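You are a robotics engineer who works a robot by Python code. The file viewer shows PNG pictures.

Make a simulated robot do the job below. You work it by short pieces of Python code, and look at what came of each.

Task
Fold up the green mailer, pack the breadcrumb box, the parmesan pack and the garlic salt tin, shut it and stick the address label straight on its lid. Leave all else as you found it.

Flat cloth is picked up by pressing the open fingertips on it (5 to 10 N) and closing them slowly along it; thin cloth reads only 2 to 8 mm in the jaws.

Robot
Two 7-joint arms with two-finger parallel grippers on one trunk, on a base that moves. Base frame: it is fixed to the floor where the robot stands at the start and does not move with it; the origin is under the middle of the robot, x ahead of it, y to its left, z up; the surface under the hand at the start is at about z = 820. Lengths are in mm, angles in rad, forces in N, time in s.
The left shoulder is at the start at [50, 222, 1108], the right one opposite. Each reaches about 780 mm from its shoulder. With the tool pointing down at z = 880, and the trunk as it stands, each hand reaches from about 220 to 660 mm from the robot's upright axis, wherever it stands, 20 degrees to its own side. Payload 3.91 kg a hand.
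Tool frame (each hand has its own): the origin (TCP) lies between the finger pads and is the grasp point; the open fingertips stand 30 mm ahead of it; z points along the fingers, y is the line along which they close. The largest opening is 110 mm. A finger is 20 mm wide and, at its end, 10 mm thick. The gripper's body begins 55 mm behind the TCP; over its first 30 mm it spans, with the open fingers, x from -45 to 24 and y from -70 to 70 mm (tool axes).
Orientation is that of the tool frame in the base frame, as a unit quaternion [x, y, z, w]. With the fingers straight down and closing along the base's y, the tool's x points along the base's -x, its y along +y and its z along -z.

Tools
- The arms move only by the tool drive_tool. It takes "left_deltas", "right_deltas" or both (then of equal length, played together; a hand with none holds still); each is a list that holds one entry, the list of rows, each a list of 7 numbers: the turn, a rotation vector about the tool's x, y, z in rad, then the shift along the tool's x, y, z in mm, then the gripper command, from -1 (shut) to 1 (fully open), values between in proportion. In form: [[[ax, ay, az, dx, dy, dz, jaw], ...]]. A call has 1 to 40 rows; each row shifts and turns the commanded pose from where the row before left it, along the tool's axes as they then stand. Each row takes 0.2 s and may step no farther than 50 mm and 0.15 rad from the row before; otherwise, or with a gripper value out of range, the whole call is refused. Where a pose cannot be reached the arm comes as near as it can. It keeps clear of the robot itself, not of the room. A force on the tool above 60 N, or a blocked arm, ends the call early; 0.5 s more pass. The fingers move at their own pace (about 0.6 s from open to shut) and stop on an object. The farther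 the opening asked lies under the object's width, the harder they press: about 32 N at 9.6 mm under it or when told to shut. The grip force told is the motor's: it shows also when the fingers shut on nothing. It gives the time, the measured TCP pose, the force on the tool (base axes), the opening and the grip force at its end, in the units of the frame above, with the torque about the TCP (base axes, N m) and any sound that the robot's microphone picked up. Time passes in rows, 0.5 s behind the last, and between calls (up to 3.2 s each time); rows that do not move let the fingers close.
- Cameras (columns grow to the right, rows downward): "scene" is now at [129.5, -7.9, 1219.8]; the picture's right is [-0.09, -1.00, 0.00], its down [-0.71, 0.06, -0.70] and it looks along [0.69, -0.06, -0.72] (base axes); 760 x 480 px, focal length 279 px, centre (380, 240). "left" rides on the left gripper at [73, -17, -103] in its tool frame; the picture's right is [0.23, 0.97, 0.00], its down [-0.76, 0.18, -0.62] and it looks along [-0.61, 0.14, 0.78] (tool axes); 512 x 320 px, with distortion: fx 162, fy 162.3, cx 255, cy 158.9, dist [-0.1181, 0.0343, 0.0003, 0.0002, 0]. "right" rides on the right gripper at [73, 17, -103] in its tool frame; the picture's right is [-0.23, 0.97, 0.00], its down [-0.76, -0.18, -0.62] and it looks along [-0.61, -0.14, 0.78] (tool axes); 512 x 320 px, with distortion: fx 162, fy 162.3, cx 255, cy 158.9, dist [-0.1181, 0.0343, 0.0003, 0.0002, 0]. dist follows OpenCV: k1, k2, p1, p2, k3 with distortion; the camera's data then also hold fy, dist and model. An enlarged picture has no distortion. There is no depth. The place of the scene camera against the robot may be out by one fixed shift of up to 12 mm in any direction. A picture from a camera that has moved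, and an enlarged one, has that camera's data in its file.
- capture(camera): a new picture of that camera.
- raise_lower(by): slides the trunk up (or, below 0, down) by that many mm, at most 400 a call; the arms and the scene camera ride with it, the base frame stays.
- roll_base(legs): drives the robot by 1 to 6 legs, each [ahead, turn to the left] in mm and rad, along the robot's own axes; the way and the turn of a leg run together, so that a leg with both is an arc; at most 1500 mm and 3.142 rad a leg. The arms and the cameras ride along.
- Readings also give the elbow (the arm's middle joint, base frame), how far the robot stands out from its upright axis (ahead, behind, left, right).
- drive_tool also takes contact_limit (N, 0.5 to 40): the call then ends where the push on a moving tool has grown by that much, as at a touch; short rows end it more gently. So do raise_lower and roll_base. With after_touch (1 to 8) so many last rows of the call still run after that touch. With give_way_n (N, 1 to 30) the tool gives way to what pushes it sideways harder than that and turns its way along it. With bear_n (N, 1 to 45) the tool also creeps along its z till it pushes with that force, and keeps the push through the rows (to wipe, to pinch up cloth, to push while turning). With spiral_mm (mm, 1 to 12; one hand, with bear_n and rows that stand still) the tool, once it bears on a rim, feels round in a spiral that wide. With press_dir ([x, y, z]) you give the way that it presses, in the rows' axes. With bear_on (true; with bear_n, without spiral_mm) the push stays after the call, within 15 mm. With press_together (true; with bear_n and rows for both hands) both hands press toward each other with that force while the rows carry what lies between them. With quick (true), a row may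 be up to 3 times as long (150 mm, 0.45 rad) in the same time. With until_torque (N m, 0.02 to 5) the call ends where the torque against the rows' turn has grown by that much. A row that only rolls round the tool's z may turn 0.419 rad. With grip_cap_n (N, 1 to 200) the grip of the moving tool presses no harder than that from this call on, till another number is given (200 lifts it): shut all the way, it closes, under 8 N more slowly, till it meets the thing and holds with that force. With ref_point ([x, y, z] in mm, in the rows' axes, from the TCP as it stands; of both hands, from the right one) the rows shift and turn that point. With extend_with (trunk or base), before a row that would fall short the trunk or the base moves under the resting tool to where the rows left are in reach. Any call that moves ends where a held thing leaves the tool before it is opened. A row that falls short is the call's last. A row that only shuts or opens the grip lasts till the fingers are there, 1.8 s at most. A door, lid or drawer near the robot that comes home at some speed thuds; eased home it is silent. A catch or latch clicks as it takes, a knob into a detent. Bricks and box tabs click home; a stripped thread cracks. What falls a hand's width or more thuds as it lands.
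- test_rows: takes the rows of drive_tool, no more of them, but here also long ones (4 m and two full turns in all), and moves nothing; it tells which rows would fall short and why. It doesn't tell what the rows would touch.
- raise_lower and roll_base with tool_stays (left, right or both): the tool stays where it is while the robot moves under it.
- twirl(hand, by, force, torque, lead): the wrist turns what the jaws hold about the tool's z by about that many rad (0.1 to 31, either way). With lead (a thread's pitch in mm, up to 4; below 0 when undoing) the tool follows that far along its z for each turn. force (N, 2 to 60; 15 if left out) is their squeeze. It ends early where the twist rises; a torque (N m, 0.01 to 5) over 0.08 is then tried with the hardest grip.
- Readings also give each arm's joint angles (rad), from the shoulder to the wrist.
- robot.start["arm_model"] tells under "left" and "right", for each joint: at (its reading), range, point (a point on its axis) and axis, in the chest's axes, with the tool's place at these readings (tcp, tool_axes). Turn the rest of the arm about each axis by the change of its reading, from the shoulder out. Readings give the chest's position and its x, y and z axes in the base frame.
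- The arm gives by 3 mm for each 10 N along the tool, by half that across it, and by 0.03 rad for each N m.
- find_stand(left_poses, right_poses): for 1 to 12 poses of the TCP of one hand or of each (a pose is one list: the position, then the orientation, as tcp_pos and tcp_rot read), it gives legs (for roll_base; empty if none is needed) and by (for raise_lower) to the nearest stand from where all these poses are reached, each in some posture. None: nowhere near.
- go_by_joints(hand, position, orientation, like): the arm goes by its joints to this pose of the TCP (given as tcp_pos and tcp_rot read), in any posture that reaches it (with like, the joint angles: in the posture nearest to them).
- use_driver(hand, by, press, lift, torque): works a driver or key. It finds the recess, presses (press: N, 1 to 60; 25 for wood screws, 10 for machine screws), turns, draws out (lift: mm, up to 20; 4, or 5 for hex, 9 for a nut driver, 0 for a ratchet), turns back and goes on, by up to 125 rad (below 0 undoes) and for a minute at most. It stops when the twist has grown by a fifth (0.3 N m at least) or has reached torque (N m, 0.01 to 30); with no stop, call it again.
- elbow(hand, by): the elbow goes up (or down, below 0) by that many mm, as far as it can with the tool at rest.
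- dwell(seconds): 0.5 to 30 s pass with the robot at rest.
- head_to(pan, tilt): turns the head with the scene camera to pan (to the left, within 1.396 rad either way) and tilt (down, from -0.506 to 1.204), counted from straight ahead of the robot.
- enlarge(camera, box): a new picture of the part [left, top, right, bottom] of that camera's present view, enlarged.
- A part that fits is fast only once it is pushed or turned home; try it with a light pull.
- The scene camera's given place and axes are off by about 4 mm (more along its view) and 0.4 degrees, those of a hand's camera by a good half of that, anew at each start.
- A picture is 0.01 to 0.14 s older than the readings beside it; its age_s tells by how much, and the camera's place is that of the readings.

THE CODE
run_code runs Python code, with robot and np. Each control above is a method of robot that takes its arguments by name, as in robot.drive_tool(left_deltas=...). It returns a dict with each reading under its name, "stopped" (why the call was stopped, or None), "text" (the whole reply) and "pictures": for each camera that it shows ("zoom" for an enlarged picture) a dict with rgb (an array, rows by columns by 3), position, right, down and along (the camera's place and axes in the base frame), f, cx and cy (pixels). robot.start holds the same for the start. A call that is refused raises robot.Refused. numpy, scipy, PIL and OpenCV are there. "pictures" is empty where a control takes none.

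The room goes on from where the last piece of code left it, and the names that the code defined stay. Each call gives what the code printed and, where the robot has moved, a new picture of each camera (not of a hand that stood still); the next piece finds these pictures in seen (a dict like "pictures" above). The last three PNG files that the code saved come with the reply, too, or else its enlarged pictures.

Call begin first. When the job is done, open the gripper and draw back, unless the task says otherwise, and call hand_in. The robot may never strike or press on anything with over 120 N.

Request:
begin()

```text
The code runs in /workdir/runs/start0.
t: 0.0
left_tcp_pos: [395.9, 77.2, 1119.7]
left_tcp_rot: [-0.002, 1.0, 0.0, 0.0]
left_wrist_force: [-0.5, -0.7, 0.3]
left_wrist_torque: [0.0, -0.01, -0.04]
left_opening: 109.9
left_finger_force: 0.0
left_joint angles: [1.997, 0.457, -1.438, 1.653, -1.15, 1.843, -1.859]
left_elbow: [300.9, 336.4, 1221.4]
right_tcp_pos: [344.6, -211.2, 1094.2]
right_tcp_rot: [0.0, 1.0, 0.0, 0.0]
right_wrist_force: [-0.2, 0.5, 0.4]
right_wrist_torque: [0.0, -0.03, 0.02]
right_opening: 109.8
right_finger_force: 0.0
right_joint angles: [1.778, 0.918, -1.166, 2.028, -1.175, 2.011, -1.915]
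right_elbow: [238.7, -448.0, 1155.5]
trunk travel left (down, up): [-350.0, 132.0]
robot x, y, heading: [0.4, -0.6, 0.003]
stands out: [441.0, 293.0, 398.0, 516.0]
chest position: [0.2, -0.4, 1109.4]
chest axes: [[1.0, 0.0, 0.0], [0.0, 1.0, 0.0], [0.0, 0.0, 1.0]]
head pan, tilt: [-0.087, 0.801]
at 0 s; pictures: scene, right, left
```

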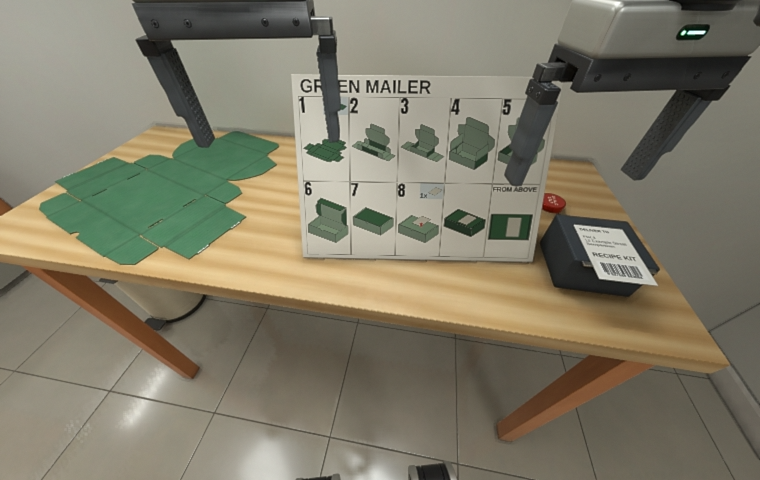

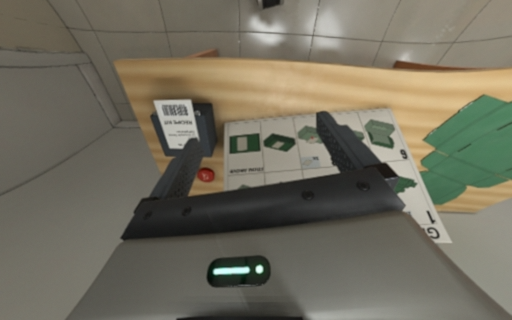

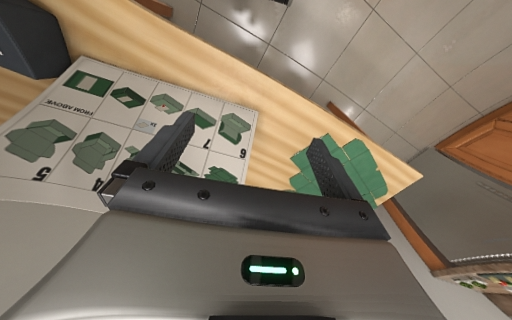

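```python
from PIL import Image
import json
print(robot.start.keys())
print(json.dumps(robot.start["arm_model"]))
def save(p,name):
    Image.fromarray(p['rgb']).save(name)
r=robot.enlarge(camera="scene",box=[285,65,425,185]); save(r['pictures']['zoom'],'a.png'); print(r['text'])
r=robot.enlarge(camera="scene",box=[405,65,555,185]); save(r['pictures']['zoom'],'b.png')
r=robot.enlarge(camera="scene",box=[295,170,545,270]); save(r['pictures']['zoom'],'c.png')
```

```text
dict_keys(['stopped', 'text', 't', 'left_tcp_pos', 'left_tcp_rot', 'left_wrist_force', 'left_wrist_torque', 'left_opening', 'left_finger_force', 'left_joint angles', 'left_elbow', 'right_tcp_pos', 'right_tcp_rot', 'right_wrist_force', 'right_wrist_torque', 'right_opening', 'right_finger_force', 'right_joint angles', 'right_elbow', 'trunk travel left (down, up)', 'robot x, y, heading', 'stands out', 'chest position', 'chest axes', 'head pan, tilt', 'pictures', 'arm_model'])
{"left": {"at": [1.99596, 0.45693, -1.4385, 1.65352, -1.14982, 1.84254, -1.85895], "range": [[-1.15192, 2.96706], [-0.40143, 2.56563], [-2.56563, 2.56563], [0.03491, 2.51327], [-2.86234, 2.86234], [-2.00713, 2.00713], [-3.00197, 3.00197]], "point": [[50.0, 157.8, 0.0], [50.0, 222.2, 0.0], [123.0, 261.6, 33.1], [300.2, 335.8, 116.2], [342.4, 258.0, 148.9], [396.3, 77.3, 201.5], [396.3, 77.2, 146.5]], "axis": [[0.0, -1.0, 0.0], [-0.4125, 0.0, 0.9109], [-0.8175, -0.4412, -0.3702], [0.462, -0.1184, -0.879], [-0.2752, 0.923, -0.269], [0.9583, 0.2858, 0.0002], [-0.0004, 0.0006, 1.0]], "slides": [false, false, false, false, false, false, false], "tcp": [396.4, 77.1, 11.5], "tool_axes": [[-1.0, -0.0016, -0.0004], [-0.0016, 1.0, -0.0006], [0.0004, -0.0006, -1.0]]}, "right": {"at": [1.77849, 0.91769, -1.16553, 2.02825, -1.17461, 2.00992, -1.91498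], "range": [[-1.15192, 2.96706], [-0.40143, 2.56563], [-2.56563, 2.56563], [0.03491, 2.51327], [-2.86234, 2.86234], [-2.00713, 2.00713], [-3.00197, 3.00197]], "point": [[50.0, -157.8, 0.0], [50.0, -222.2, 0.0], [103.1, -293.1, 11.2], [239.6, -447.4, 48.0], [284.0, -378.3, 94.2], [343.8, -211.4, 177.6], [343.8, -211.4, 122.6]], "axis": [[0.0, -1.0, 0.0], [0.2062, 0.0, -0.9785], [0.5945, -0.7942, 0.1253], [-0.4959, -0.2395, 0.8347], [0.3052, 0.8518, 0.4258], [-0.9414, 0.3374, -0.0001], [0.0003, 0.0006, -1.0]], "slides": [false, false, false, false, false, false, false], "tcp": [343.8, -211.3, -12.4], "tool_axes": [[-1.0, 0.0, -0.0003], [0.0, 1.0, 0.0006], [0.0003, 0.0006, -1.0]]}}
4.00 times; it has an f, cx and cy of its own
at 0 s; pictures: a.png, b.png, c.png
```

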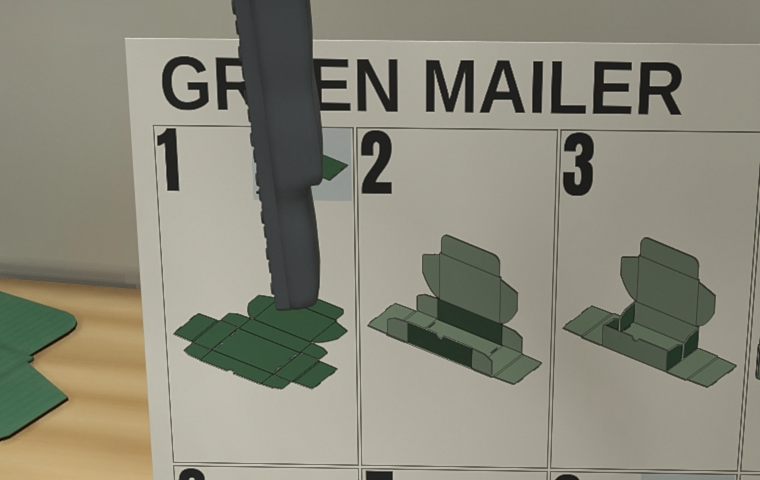

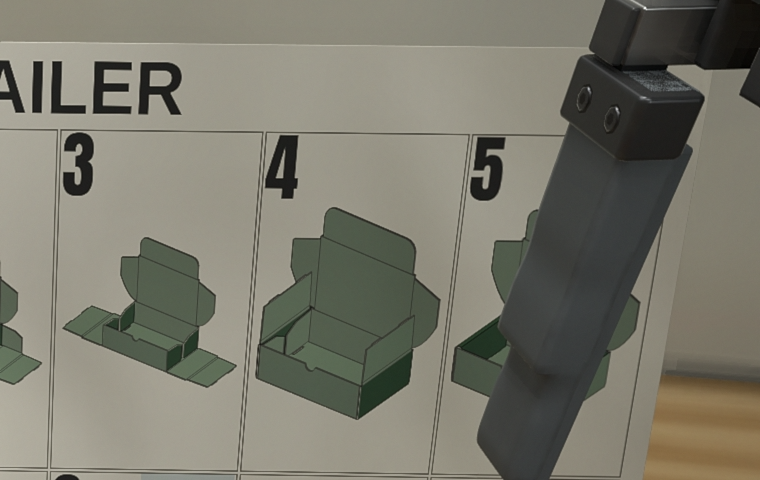

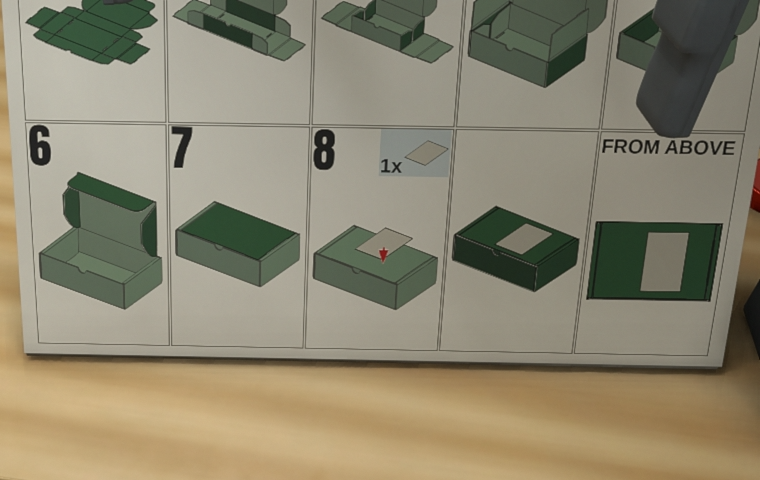

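```python
from scipy.spatial.transform import Rotation as R
import cv2
r=robot.enlarge(camera="scene",box=[20,110,300,290]); save(r['pictures']['zoom'],'a.png')
r=robot.enlarge(camera="scene",box=[510,170,700,310]); save(r['pictures']['zoom'],'b.png')
r=robot.enlarge(camera="scene",box=[420,175,545,260]); save(r['pictures']['zoom'],'c.png')
print({k:v for k,v in r['pictures']['zoom'].items() if k!='rgb'})
print({k:v for k,v in robot.start['pictures']['left'].items() if k!='rgb'})
def ray(p,u,v):
    if 'dist' in p and p['dist'] is not None and np.any(np.array(p['dist'])!=0):
        K=np.array([[p['f'],0,p['cx']],[0,p.get('fy',p['f']),p['cy']],[0,0,1.]])
        xy=cv2.undistortPointsIter(np.array([[[u,v]]],float),K,np.array(p['dist'],float),None,None,(cv2.TERM_CRITERIA_COUNT|cv2.TERM_CRITERIA_EPS,100,1e-9))[0,0]
    else:
        xy=[(u-p['cx'])/p['f'],(v-p['cy'])/p['f']]
    d=np.array(p['along'])+xy[0]*np.array(p['right'])+xy[1]*np.array(p['down'])
    return np.array(p['position'],float),d/np.linalg.norm(d)
def onz(p,u,v,z=820):
    o,d=ray(p,u,v); return o+d*(z-o[2])/d[2]
def proj(p,X):
    X=np.atleast_2d(np.array(X,float))-np.array(p['position'])
    c=np.stack([X@np.array(p['right']),X@np.array(p['down']),X@np.array(p['along'])],1)
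    x=c[:,0]/c[:,2]; y=c[:,1]/c[:,2]
    if 'dist' in p and p['dist'] is not None and np.any(np.array(p['dist'])!=0):
        k1,k2,p1,p2,k3=p['dist']; r2=x*x+y*y; f=1+k1*r2+k2*r2*r2+k3*r2**3
        x,y=x*f+2*p1*x*y+p2*(r2+2*x*x), y*f+p1*(r2+2*y*y)+2*p2*x*y
    return np.stack([p['cx']+p['f']*x,p['cy']+p.get('fy',p['f'])*y],1)
def tri(obs):
    A=np.zeros((3,3));b=np.zeros(3)
    for p,u,v in obs:
        o,d=ray(p,u,v); M=np.eye(3)-np.outer(d,d); A+=M;b+=M@o
    X=np.linalg.solve(A,b)
    res=[np.linalg.norm(np.cross(X-ray(p,u,v)[0],ray(p,u,v)[1])) for p,u,v in obs]
    return X,res
S0=robot.start['pictures']['scene']
for n,(u,v) in dict(tl=(155,125),tr=(592,162),fr=(728,368),fl=(0,256),cardl=(303,259),cardr=(536,264),blankf=(130,265),bl=(40,208),br=(246,218),lid=(278,147),red=(553,205),disp=(555,288),disp2=(632,297)).items():
    print(n,onz(S0,u,v).round())
```

```text
{'position': array([ 129.5,   -7.9, 1219.8]), 'right': array([-0.0871, -0.9962,  0.    ]), 'down': array([-0.715 ,  0.0625, -0.6963]), 'along': array([ 0.6937, -0.0607, -0.7177]), 'f': 1577.4, 'cx': -198.8, 'cy': 367.1, 'age_s': 0.024}
{'position': array([ 324.1,   59.2, 1223.5]), 'right': array([-0.2293,  0.9734, -0.001 ]), 'down': array([0.7614, 0.18  , 0.6229]), 'along': array([ 0.6065,  0.142 , -0.7823]), 'f': 162.0, 'cx': 255.0, 'cy': 158.9, 'fy': 162.3, 'dist': array([-0.1181,  0.0343,  0.0003,  0.0002,  0.    ]), 'model': 'radial', 'age_s': 0.052}
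tl [1111.  656.  820.]
tr [ 762. -645.  820.]
fr [ 229. -499.  820.]
fl [537. 677. 820.]
cardl [479. 106. 820.]
cardr [ 430. -322.  820.]
blankf [492. 421. 820.]
bl [682. 710. 820.]
br [607. 241. 820.]
lid [922. 224. 820.]
red [ 592. -443.  820.]
disp [ 376. -330.  820.]
disp2 [ 348. -448.  820.]
at 0 s; pictures: a.png, b.png, c.png
```

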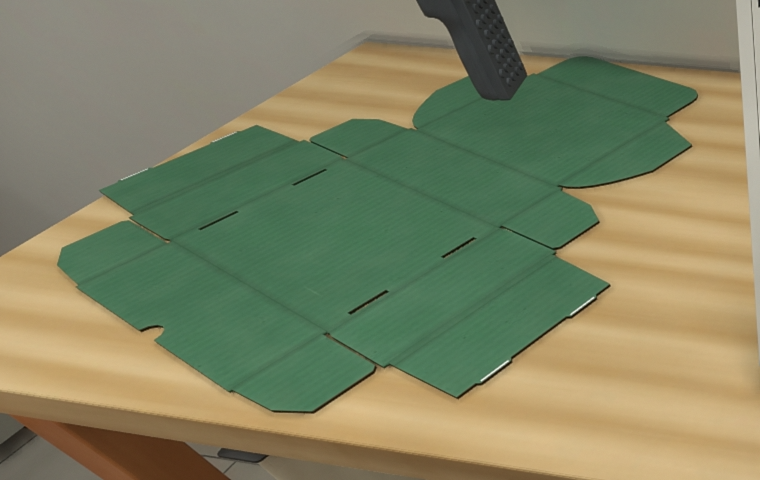

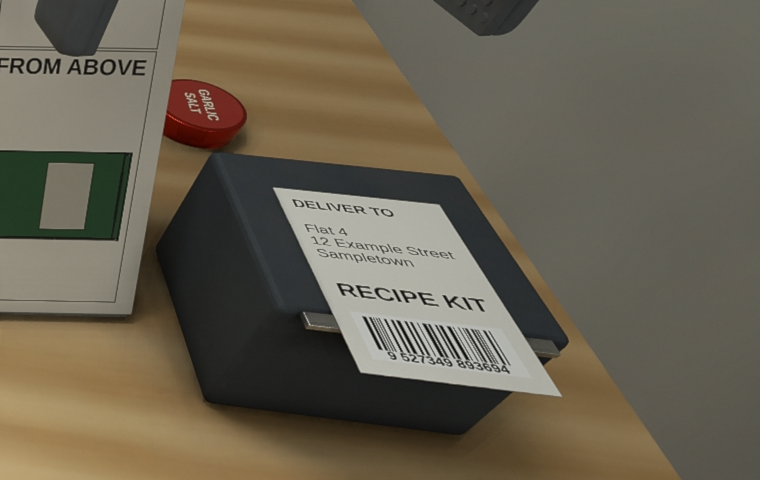

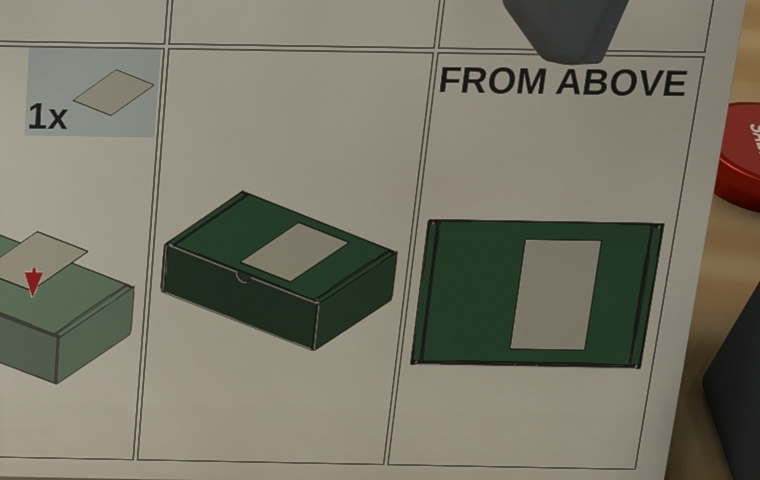

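```python
r=robot.raise_lower(by=130); print(r['text'])
r=robot.head_to(pan=0.7,tilt=0.6); print(r['pictures'].keys())
p=robot.capture(camera='scene')['pictures']['scene']; save(p,'a.png'); SA=p
r=robot.head_to(pan=-0.7,tilt=0.6)
p=robot.capture(camera='scene')['pictures']['scene']; save(p,'b.png'); SB=p
r=robot.head_to(pan=-0.1,tilt=0.75)
```

```text
t: 2.1
left_tcp_pos: [396.4, 76.6, 1248.8]
left_tcp_rot: [-0.002, 1.0, 0.0, 0.0]
left_wrist_force: [0.6, 0.3, 0.4]
left_wrist_torque: [0.0, 0.0, 0.01]
left_opening: 109.9
left_finger_force: 0.1
left_joint angles: [1.998, 0.456, -1.436, 1.649, -1.148, 1.845, -1.859]
left_elbow: [300.1, 335.3, 1351.3]
right_tcp_pos: [345.2, -212.4, 1224.7]
right_tcp_rot: [0.0, 1.0, 0.0, 0.0]
right_wrist_force: [0.1, -0.2, 0.1]
right_wrist_torque: [0.0, 0.04, -0.01]
right_opening: 109.8
right_finger_force: 0.1
right_joint angles: [1.78, 0.916, -1.164, 2.026, -1.173, 2.012, -1.916]
right_elbow: [240.5, -447.3, 1285.3]
trunk travel left (down, up): [-480.0, 2.0]
robot x, y, heading: [0.4, -0.6, 0.003]
stands out: [442.0, 293.0, 397.0, 515.0]
chest position: [1.4, 0.3, 1236.3]
chest axes: [[1.0, 0.0, -0.0001], [0.0, 1.0, 0.0], [0.0001, 0.0, 1.0]]
head pan, tilt: [-0.087, 0.801]
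dict_keys([])
at 7 s; pictures: scene, right, left, a.png, b.png
```

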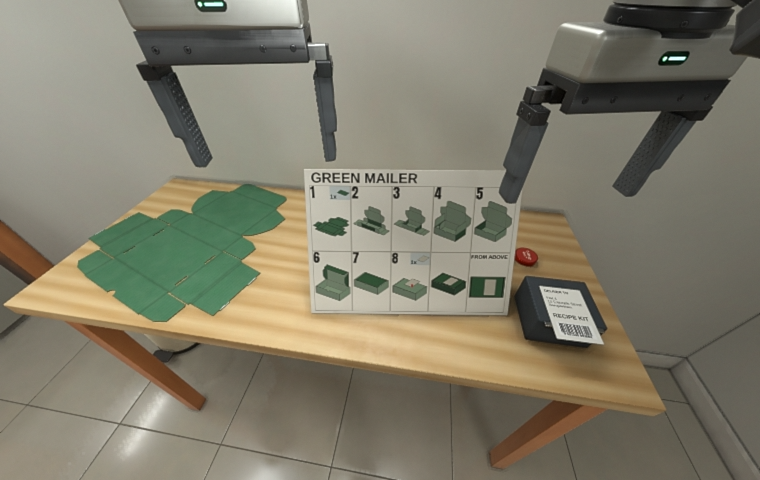

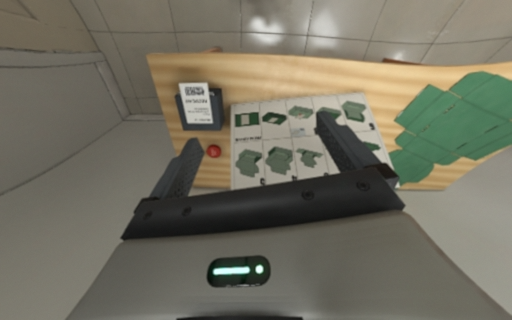

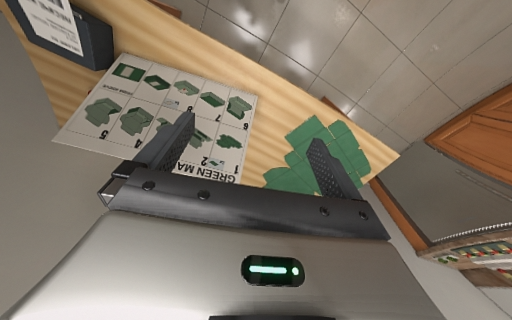

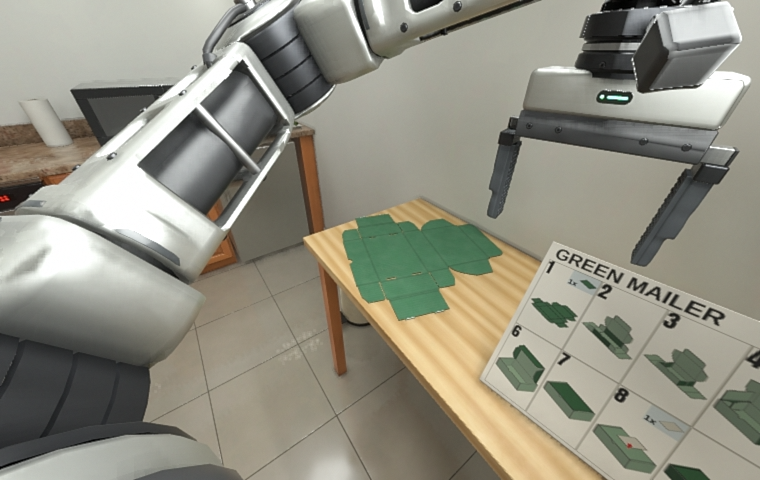

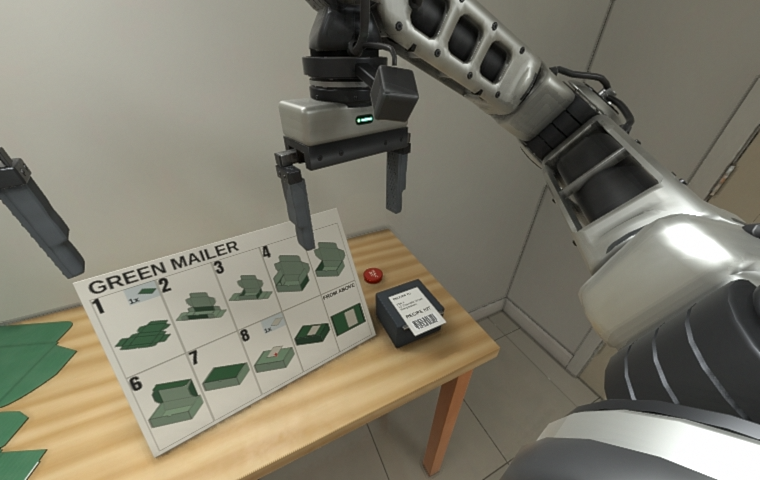

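```python
S1=seen['scene']
r=robot.enlarge(camera="scene",box=[305,180,435,255]); save(r['pictures']['zoom'],'a.png')
r=robot.enlarge(camera="scene",box=[400,180,525,255]); save(r['pictures']['zoom'],'b.png')
r=robot.enlarge(camera="scene",box=[305,245,435,318]); save(r['pictures']['zoom'],'c.png')
for n,a,b in [('card tl',(292,74),(305,169)),('card bl',(303,259),(311,313)),('card br',(535,264),(509,317)),('tab fr',(728,368),(665,409)),('tab far l',(155,125),(173,177)),('tab far r',(592,162),(567,211)),('blank',(130,265),(165,321))]:
    print(n,tri([(S0,*a),(S1,*b)]), onz(S1,*b).round())
```

```text
card tl (array([ 624.59550803,   85.26298555, 1088.54379255]), [np.float64(0.15554721570887436), np.float64(0.15554721570884966)]) [1125.  181.  820.]
card bl (array([491.40244991, 110.22088271, 805.94384957]), [np.float64(0.09496257778956436), np.float64(0.09496257778959445)]) [482. 107. 820.]
card br (array([ 426.25709739, -316.00462259,  825.30443723]), [np.float64(0.6783733448164907), np.float64(0.6783733448165071)]) [ 430. -319.  820.]
tab fr (array([ 236.32337331, -526.72475805,  797.07029128]), [np.float64(1.8634401904748894), np.float64(1.8634401904749676)]) [ 234. -505.  820.]
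tab far l (array([1122.47914553,  664.63431199,  815.2834824 ]), [np.float64(0.5133430061578685), np.float64(0.5133430061579256)]) [1114.  659.  820.]
tab far r (array([ 825.15426876, -712.85153485,  778.85191511]), [np.float64(2.377415598668449), np.float64(2.3774155986684176)]) [ 774. -664.  820.]
blank (array([484.82316627, 408.82695854, 829.99101279]), [np.float64(2.1508927425476805), np.float64(2.150892742547627)]) [493. 415. 820.]
at 7 s; pictures: a.png, b.png, c.png
```

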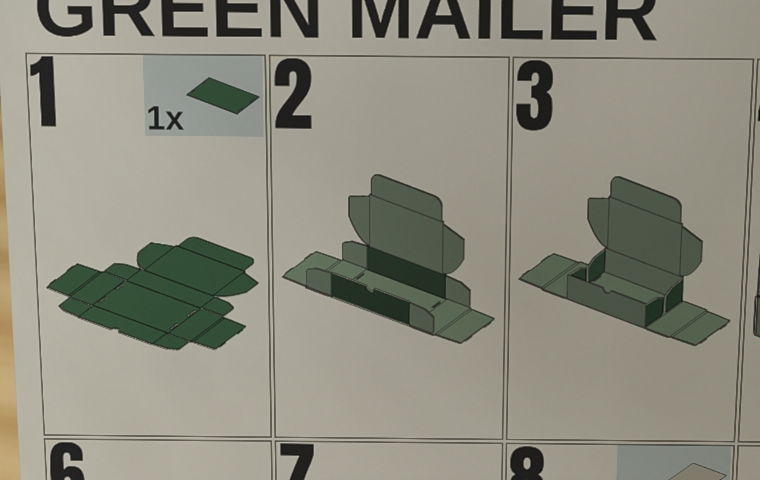

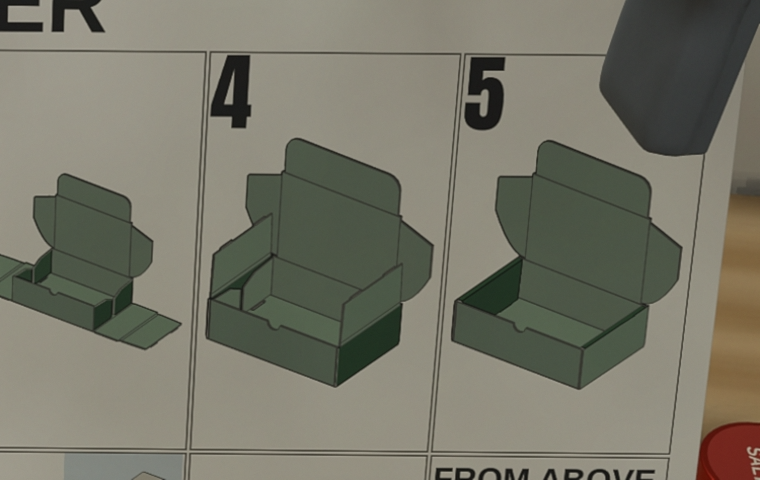

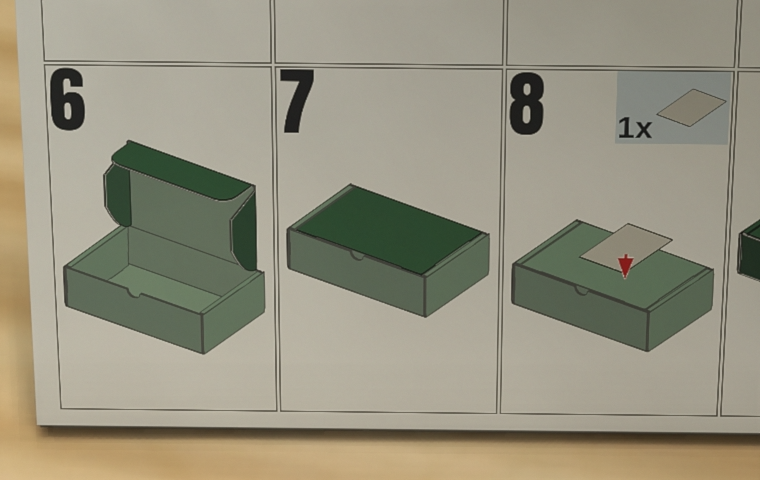

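```python
r=robot.enlarge(camera="scene",box=[65,175,305,327]); Z=r['pictures']['zoom']; 
Image.fromarray(Z['rgb']).resize((1520,960),Image.LANCZOS).save('a.png')
def topview(p,cx,cy,w,h,z=820,s=2.0,ang=0,name=None,grid=50):
    # picture: up = direction ang (base), right = 90 deg clockwise
    W,H=int(w*s),int(h*s)
    up=np.array([np.cos(ang),np.sin(ang),0]); rt=np.array([np.sin(ang),-np.cos(ang),0])
    uu,vv=np.meshgrid(np.arange(W),np.arange(H))
    X=np.array([cx,cy,z])+((uu-W/2)/s)[...,None]*rt+((H/2-vv)/s)[...,None]*up
    q=proj(p,X.reshape(-1,3)).reshape(H,W,2).astype(np.float32)
    im=cv2.remap(p['rgb'],q[...,0],q[...,1],cv2.INTER_CUBIC)
    if grid:
        for k in range(-20,21):
            x=int(W/2+k*grid*s); y=int(H/2-k*grid*s)
            if 0<=x<W: cv2.line(im,(x,0),(x,8),(255,255,0),1); cv2.putText(im,str(k*grid),(x-12,20),0,0.4,(255,255,0),1)
            if 0<=y<H: cv2.line(im,(0,y),(8,y),(255,255,0),1); cv2.putText(im,str(k*grid),(10,y+4),0,0.4,(255,255,0),1)
            for j in range(-20,21):
                yy=int(H/2-j*grid*s)
                if 0<=x<W and 0<=yy<H: cv2.circle(im,(x,yy),1,(255,255,0),-1)
    if name: Image.fromarray(im).save(name)
    return im
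topview(Z,750,450,700,700,s=1.5,name='b.png');
topview(S1,650,100,1700,1200,s=0.7,name='c.png',grid=100);
```

```text
at 7 s; pictures: a.png, b.png, c.png
```

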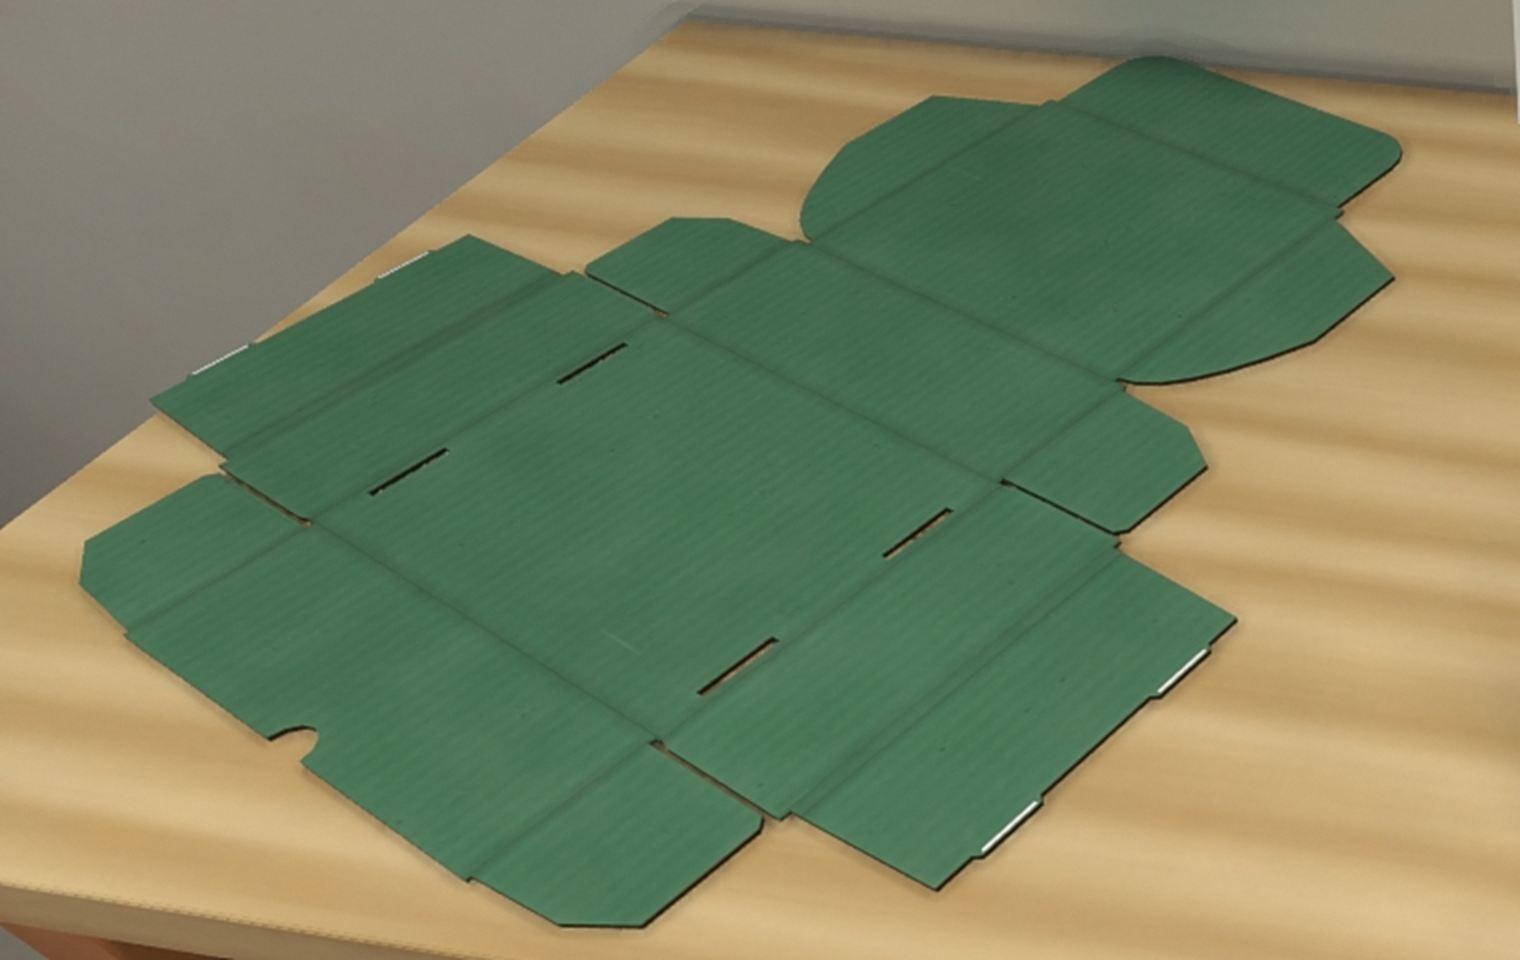

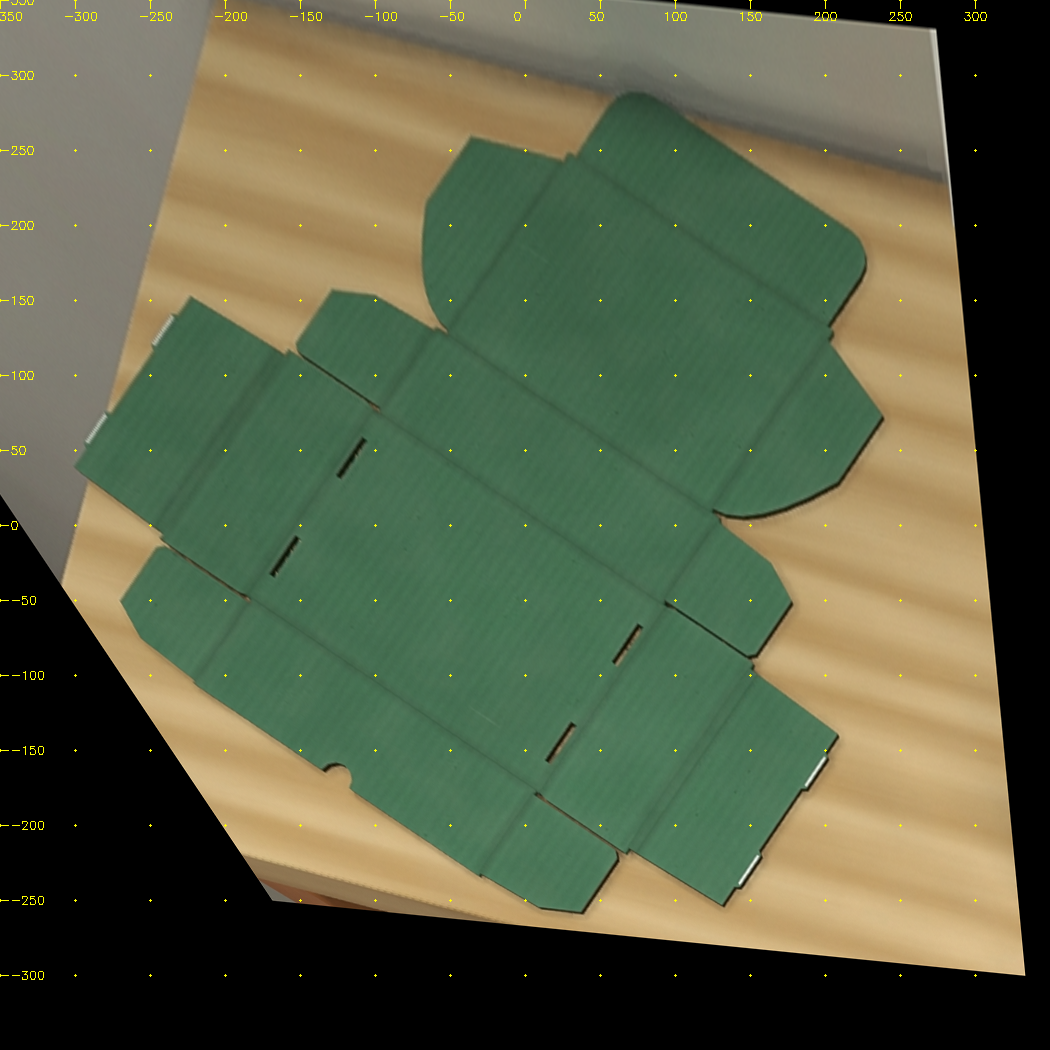

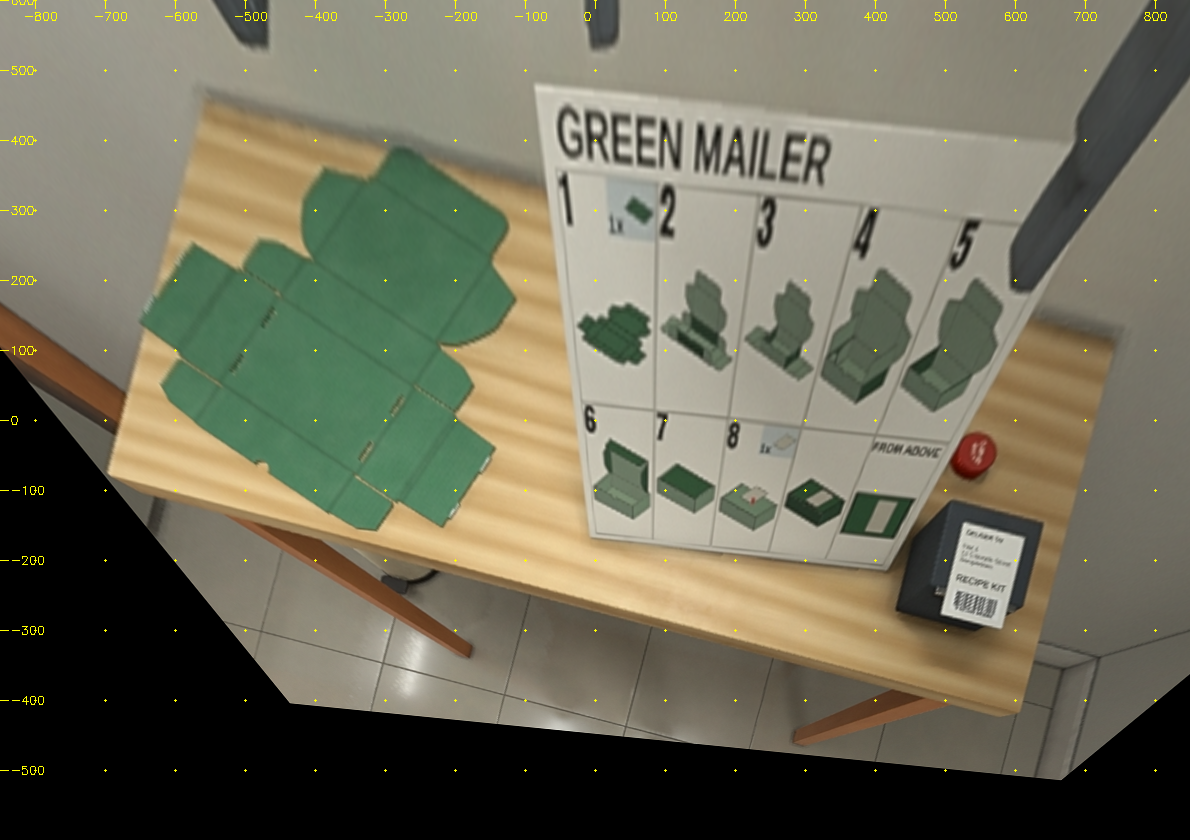

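```python
for n,(u,v) in dict(counterleg=(322,230),cab=(205,272),tleg=(341,375),bin=(357,326)).items(): print(n,onz(SA,u,v,0).round())
print(onz(S0,320,478,100).round(),onz(S0,430,466,100).round(),onz(S1,200,408,0).round(),onz(S1,163,358,0).round(),onz(S1,497,468,0).round())
r=robot.head_to(pan=1.1,tilt=1.0)
p=robot.capture(camera='scene')['pictures']['scene']; save(p,'a.png')
r=robot.head_to(pan=0.0,tilt=1.2)
p=robot.capture(camera='scene')['pictures']['scene']; save(p,'b.png'); SD=p
print({k:v for k,v in r.items() if k not in('text','pictures')})
```

```text
counterleg [1430. 1859.    0.]
cab [ 490. 2073.    0.]
tleg [589. 719.   0.]
bin [861. 868.   0.]
[218. 169. 100.] [ 217. -173.  100.] [593. 725.   0.] [838. 986.   0.] [ 271. -468.    0.]
{'stopped': None, 't': 10.5, 'left_tcp_pos': [397.0, 77.3, 1249.2], 'left_tcp_rot': [-0.002, 1.0, 0.0, 0.0], 'left_wrist_force': [0.6, 0.3, -0.6], 'left_wrist_torque': [0.01, -0.04, -0.01], 'left_opening': 109.9, 'left_finger_force': 0.0, 'left_joint angles': [1.998, 0.456, -1.436, 1.649, -1.148, 1.847, -1.861], 'left_elbow': [300.1, 335.3, 1351.3], 'right_tcp_pos': [344.4, -211.7, 1225.6], 'right_tcp_rot': [0.0, 1.0, 0.0, 0.0], 'right_wrist_force': [0.2, -0.6, -1.3], 'right_wrist_torque': [-0.03, -0.01, -0.01], 'right_opening': 109.8, 'right_finger_force': 0.1, 'right_joint angles': [1.782, 0.916, -1.164, 2.025, -1.173, 2.012, -1.915], 'right_elbow': [240.5, -447.3, 1285.3], 'trunk travel left (down, up)': [-480.0, 2.0], 'robot x, y, heading': [0.4, -0.6, 0.003], 'stands out': [441.0, 293.0, 397.0, 515.0], 'chest position': [1.2, 0.3, 1236.4], 'chest axes': [[1.0, 0.0, 0.0], [0.0, 1.0, 0.0], [0.0, 0.0, 1.0]], 'head pan, tilt': [0.0, 1.201]}
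at 10 s; pictures: scene, a.png, b.png
```

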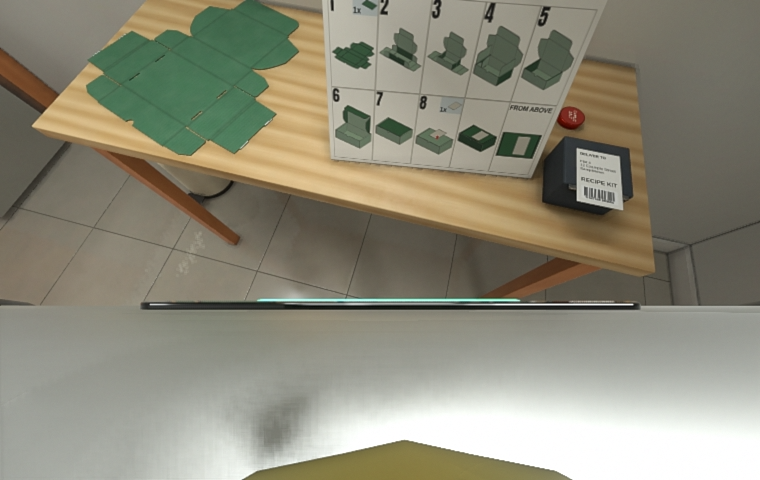

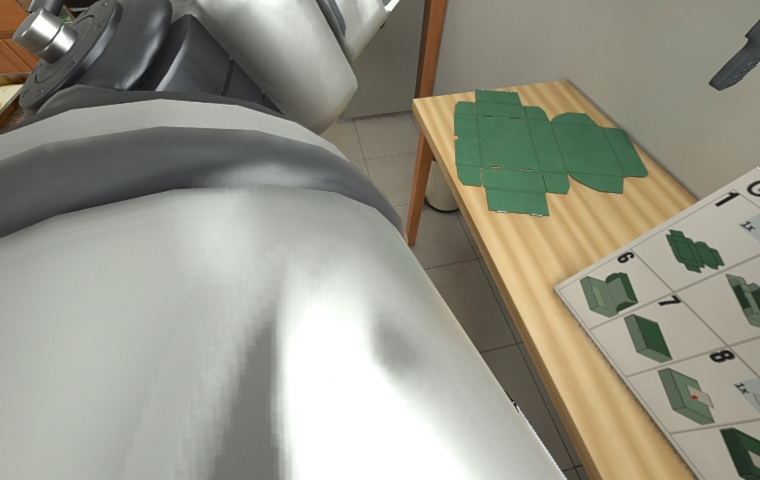

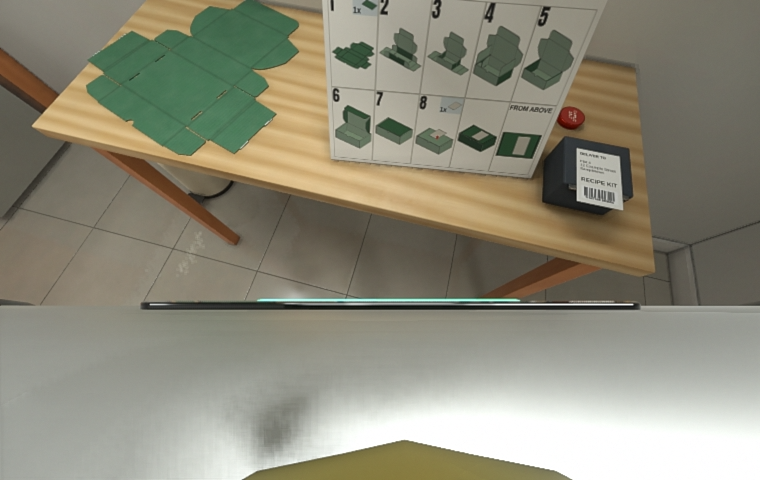

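```python
r=robot.head_to(pan=0.0,tilt=0.85)
r=robot.roll_base(legs=[[0,1.311],[610,0],[0,-1.571]]); print(r['text'])
r=robot.head_to(pan=-0.8,tilt=0.7)
p=robot.capture(camera='scene')['pictures']['scene']; save(p,'a.png'); S2=p
r=robot.head_to(pan=0.0,tilt=0.85)
```

```text
t: 22.1
left_tcp_pos: [566.3, 557.8, 1250.3]
left_tcp_rot: [0.126, 0.992, 0.0, 0.0]
left_wrist_force: [-0.6, 0.5, -0.3]
left_wrist_torque: [0.03, 0.0, 0.03]
left_opening: 109.9
left_finger_force: 0.1
left_joint angles: [1.997, 0.454, -1.436, 1.648, -1.15, 1.847, -1.861]
left_elbow: [539.0, 830.5, 1349.5]
right_tcp_pos: [444.3, 291.3, 1225.7]
right_tcp_rot: [0.127, 0.992, 0.001, 0.0]
right_wrist_force: [0.9, 0.1, 1.2]
right_wrist_torque: [0.02, 0.0, 0.01]
right_opening: 109.8
right_finger_force: 0.0
right_joint angles: [1.78, 0.916, -1.162, 2.025, -1.173, 2.014, -1.915]
right_elbow: [282.4, 93.1, 1287.1]
trunk travel left (down, up): [-478.0, 4.0]
robot x, y, heading: [165.0, 581.6, -0.257]
stands out: [442.0, 293.0, 397.0, 515.0]
chest position: [163.7, 582.9, 1237.4]
chest axes: [[0.968, -0.251, -0.0001], [0.251, 0.968, -0.0002], [0.0001, 0.0002, 1.0]]
head pan, tilt: [0.0, 0.852]
at 25 s; pictures: scene, right, left, a.png
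```

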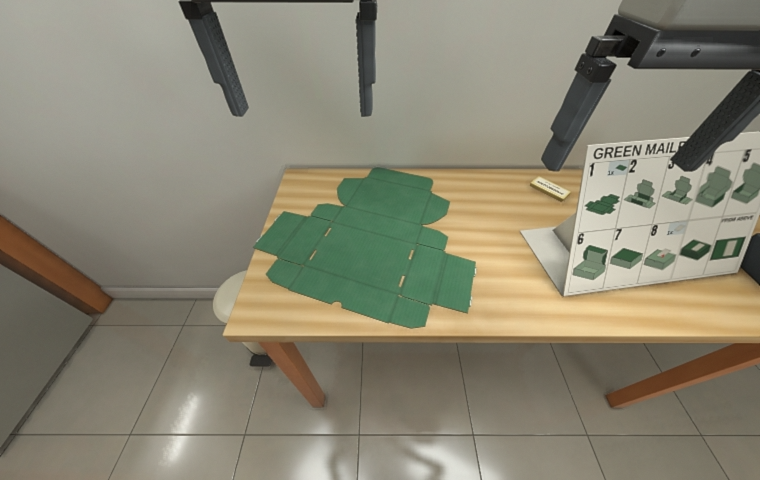

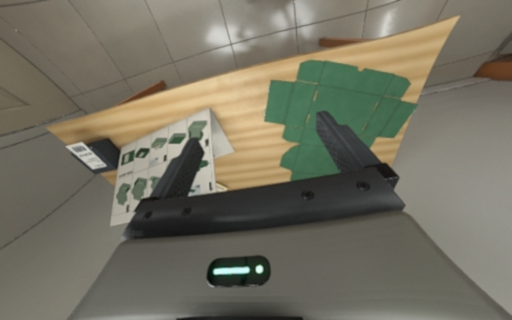

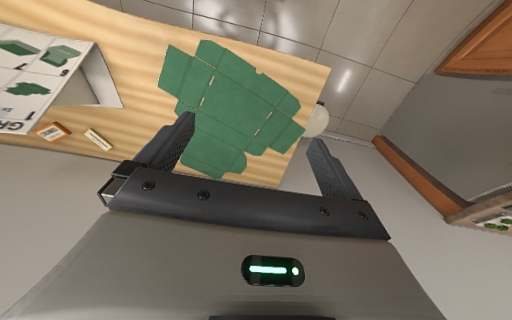

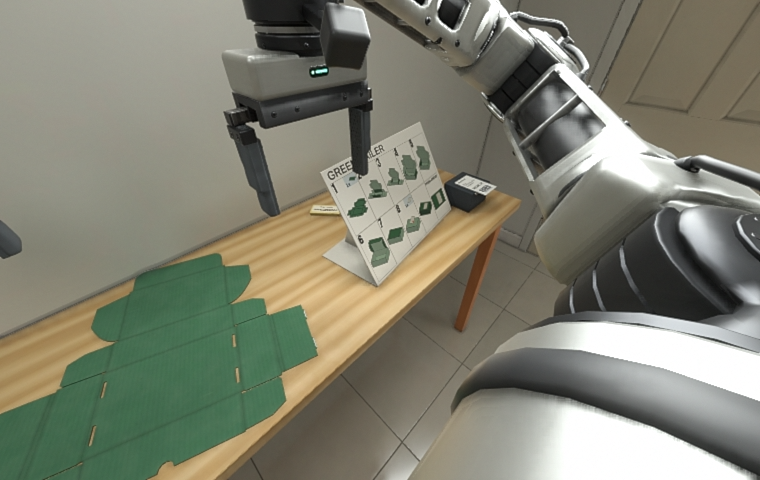

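```python
lib = r'''
from PIL import Image
import numpy as np, cv2
from scipy.spatial.transform import Rotation as R, Slerp
TH=-0.257
RT=R.from_euler('z',TH)   # T -> base
MT=RT.as_matrix()
def toT(v): return MT.T@np.array(v,float)
def toB(v): return MT@np.array(v,float)
def picT(p):
    if p.get('T'): return p
    q=dict(p)
    for k in('position','right','down','along'): q[k]=toT(p[k])
    q['T']=True
    return q
ST={}; CMD={}; JAW={'left':1.0,'right':1.0}; LOG=[]
def upd(r):
    for k,v in r.items():
        if k!='pictures': ST[k]=v
    return r
def pose(h):
    return toT(ST[h+'_tcp_pos']), RT.inv()*R.from_quat(ST[h+'_tcp_rot'])
def force(h): return toT(ST[h+'_wrist_force'])
def show(hs=('left','right')):
    if isinstance(hs,str): hs=(hs,)
    for h in hs:
        p,q=pose(h); M=q.as_matrix()
        print(h,'pos',p.round(1),'z',M[:,2].round(2),'y',M[:,1].round(2),'F',force(h).round(1),'Tq',toT(ST[h+'_wrist_torque']).round(2),'open',ST[h+'_opening'],'gf',ST[h+'_finger_force'],'elb',toT(ST[h+'_elbow']).round())
    ex={k:v for k,v in ST.items() if 'sound' in k.lower()}
    if ST.get('stopped'): print('STOPPED:',ST['stopped'])
def ori(z,y):
    z=np.array(z,float); z/=np.linalg.norm(z); y=np.array(y,float); y=y-z*(y@z); y/=np.linalg.norm(y)
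    return R.from_matrix(np.stack([np.cross(y,z),y,z],1))
def jaw(mm): return float(np.clip(mm/55.0-1,-1,1))
def cap(c):
    return picT(robot.capture(camera=c)['pictures'][c])
def zoom(c,box,name=None,up=1):
    p=picT(robot.enlarge(camera=c,box=[int(b) for b in box])['pictures']['zoom'])
    if name:
        im=Image.fromarray(p['rgb'])
        if up!=1: im=im.resize((int(im.width*up),int(im.height*up)),Image.LANCZOS)
        im.save(name)
    return p
'''
open('/workdir/lib1.py','w').write(lib); exec(lib)
upd(r); show()
SC=picT(seen['scene']); LC=picT(seen['left'])
Z=zoom('scene',[240,160,500,335],'a.png',2)
topview(Z,630,640,700,640,s=1.8,name='b.png')
zoom('left',[20,100,130,170],'c.png')
print(toT([165,581.6,0]))
for n,(u,v) in dict(fl=(223,335),f2=(700,337),bl=(286,168),b2=(560,171),card=(565,295),card2=(521,231)).items(): print(n,onz(SC,u,v).round())
```

```text
left pos [ 405.9  683.1 1250.3] z [ 0.  0. -1.] y [-0.  1.  0.] F [-0.  -0.2 -0.9] Tq [-0.03  0.01  0.01] open 109.9 gf 0.1 elb [ 310.  940. 1350.]
right pos [ 355.5  394.3 1225.7] z [-0.  0. -1.] y [-0.  1.  0.] F [0.7 0.2 0.4] Tq [ 0.   -0.01  0.04] open 109.8 gf 0.1 elb [ 249.  162. 1287.]
[ 11.74966209 604.43817338   0.        ]
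fl [353. 907. 820.]
f2 [351.  -6. 820.]
bl [904. 910. 820.]
b2 [890.  35. 820.]
card [442. 213. 820.]
card2 [628. 245. 820.]
at 25 s; pictures: a.png, b.png, c.png
```

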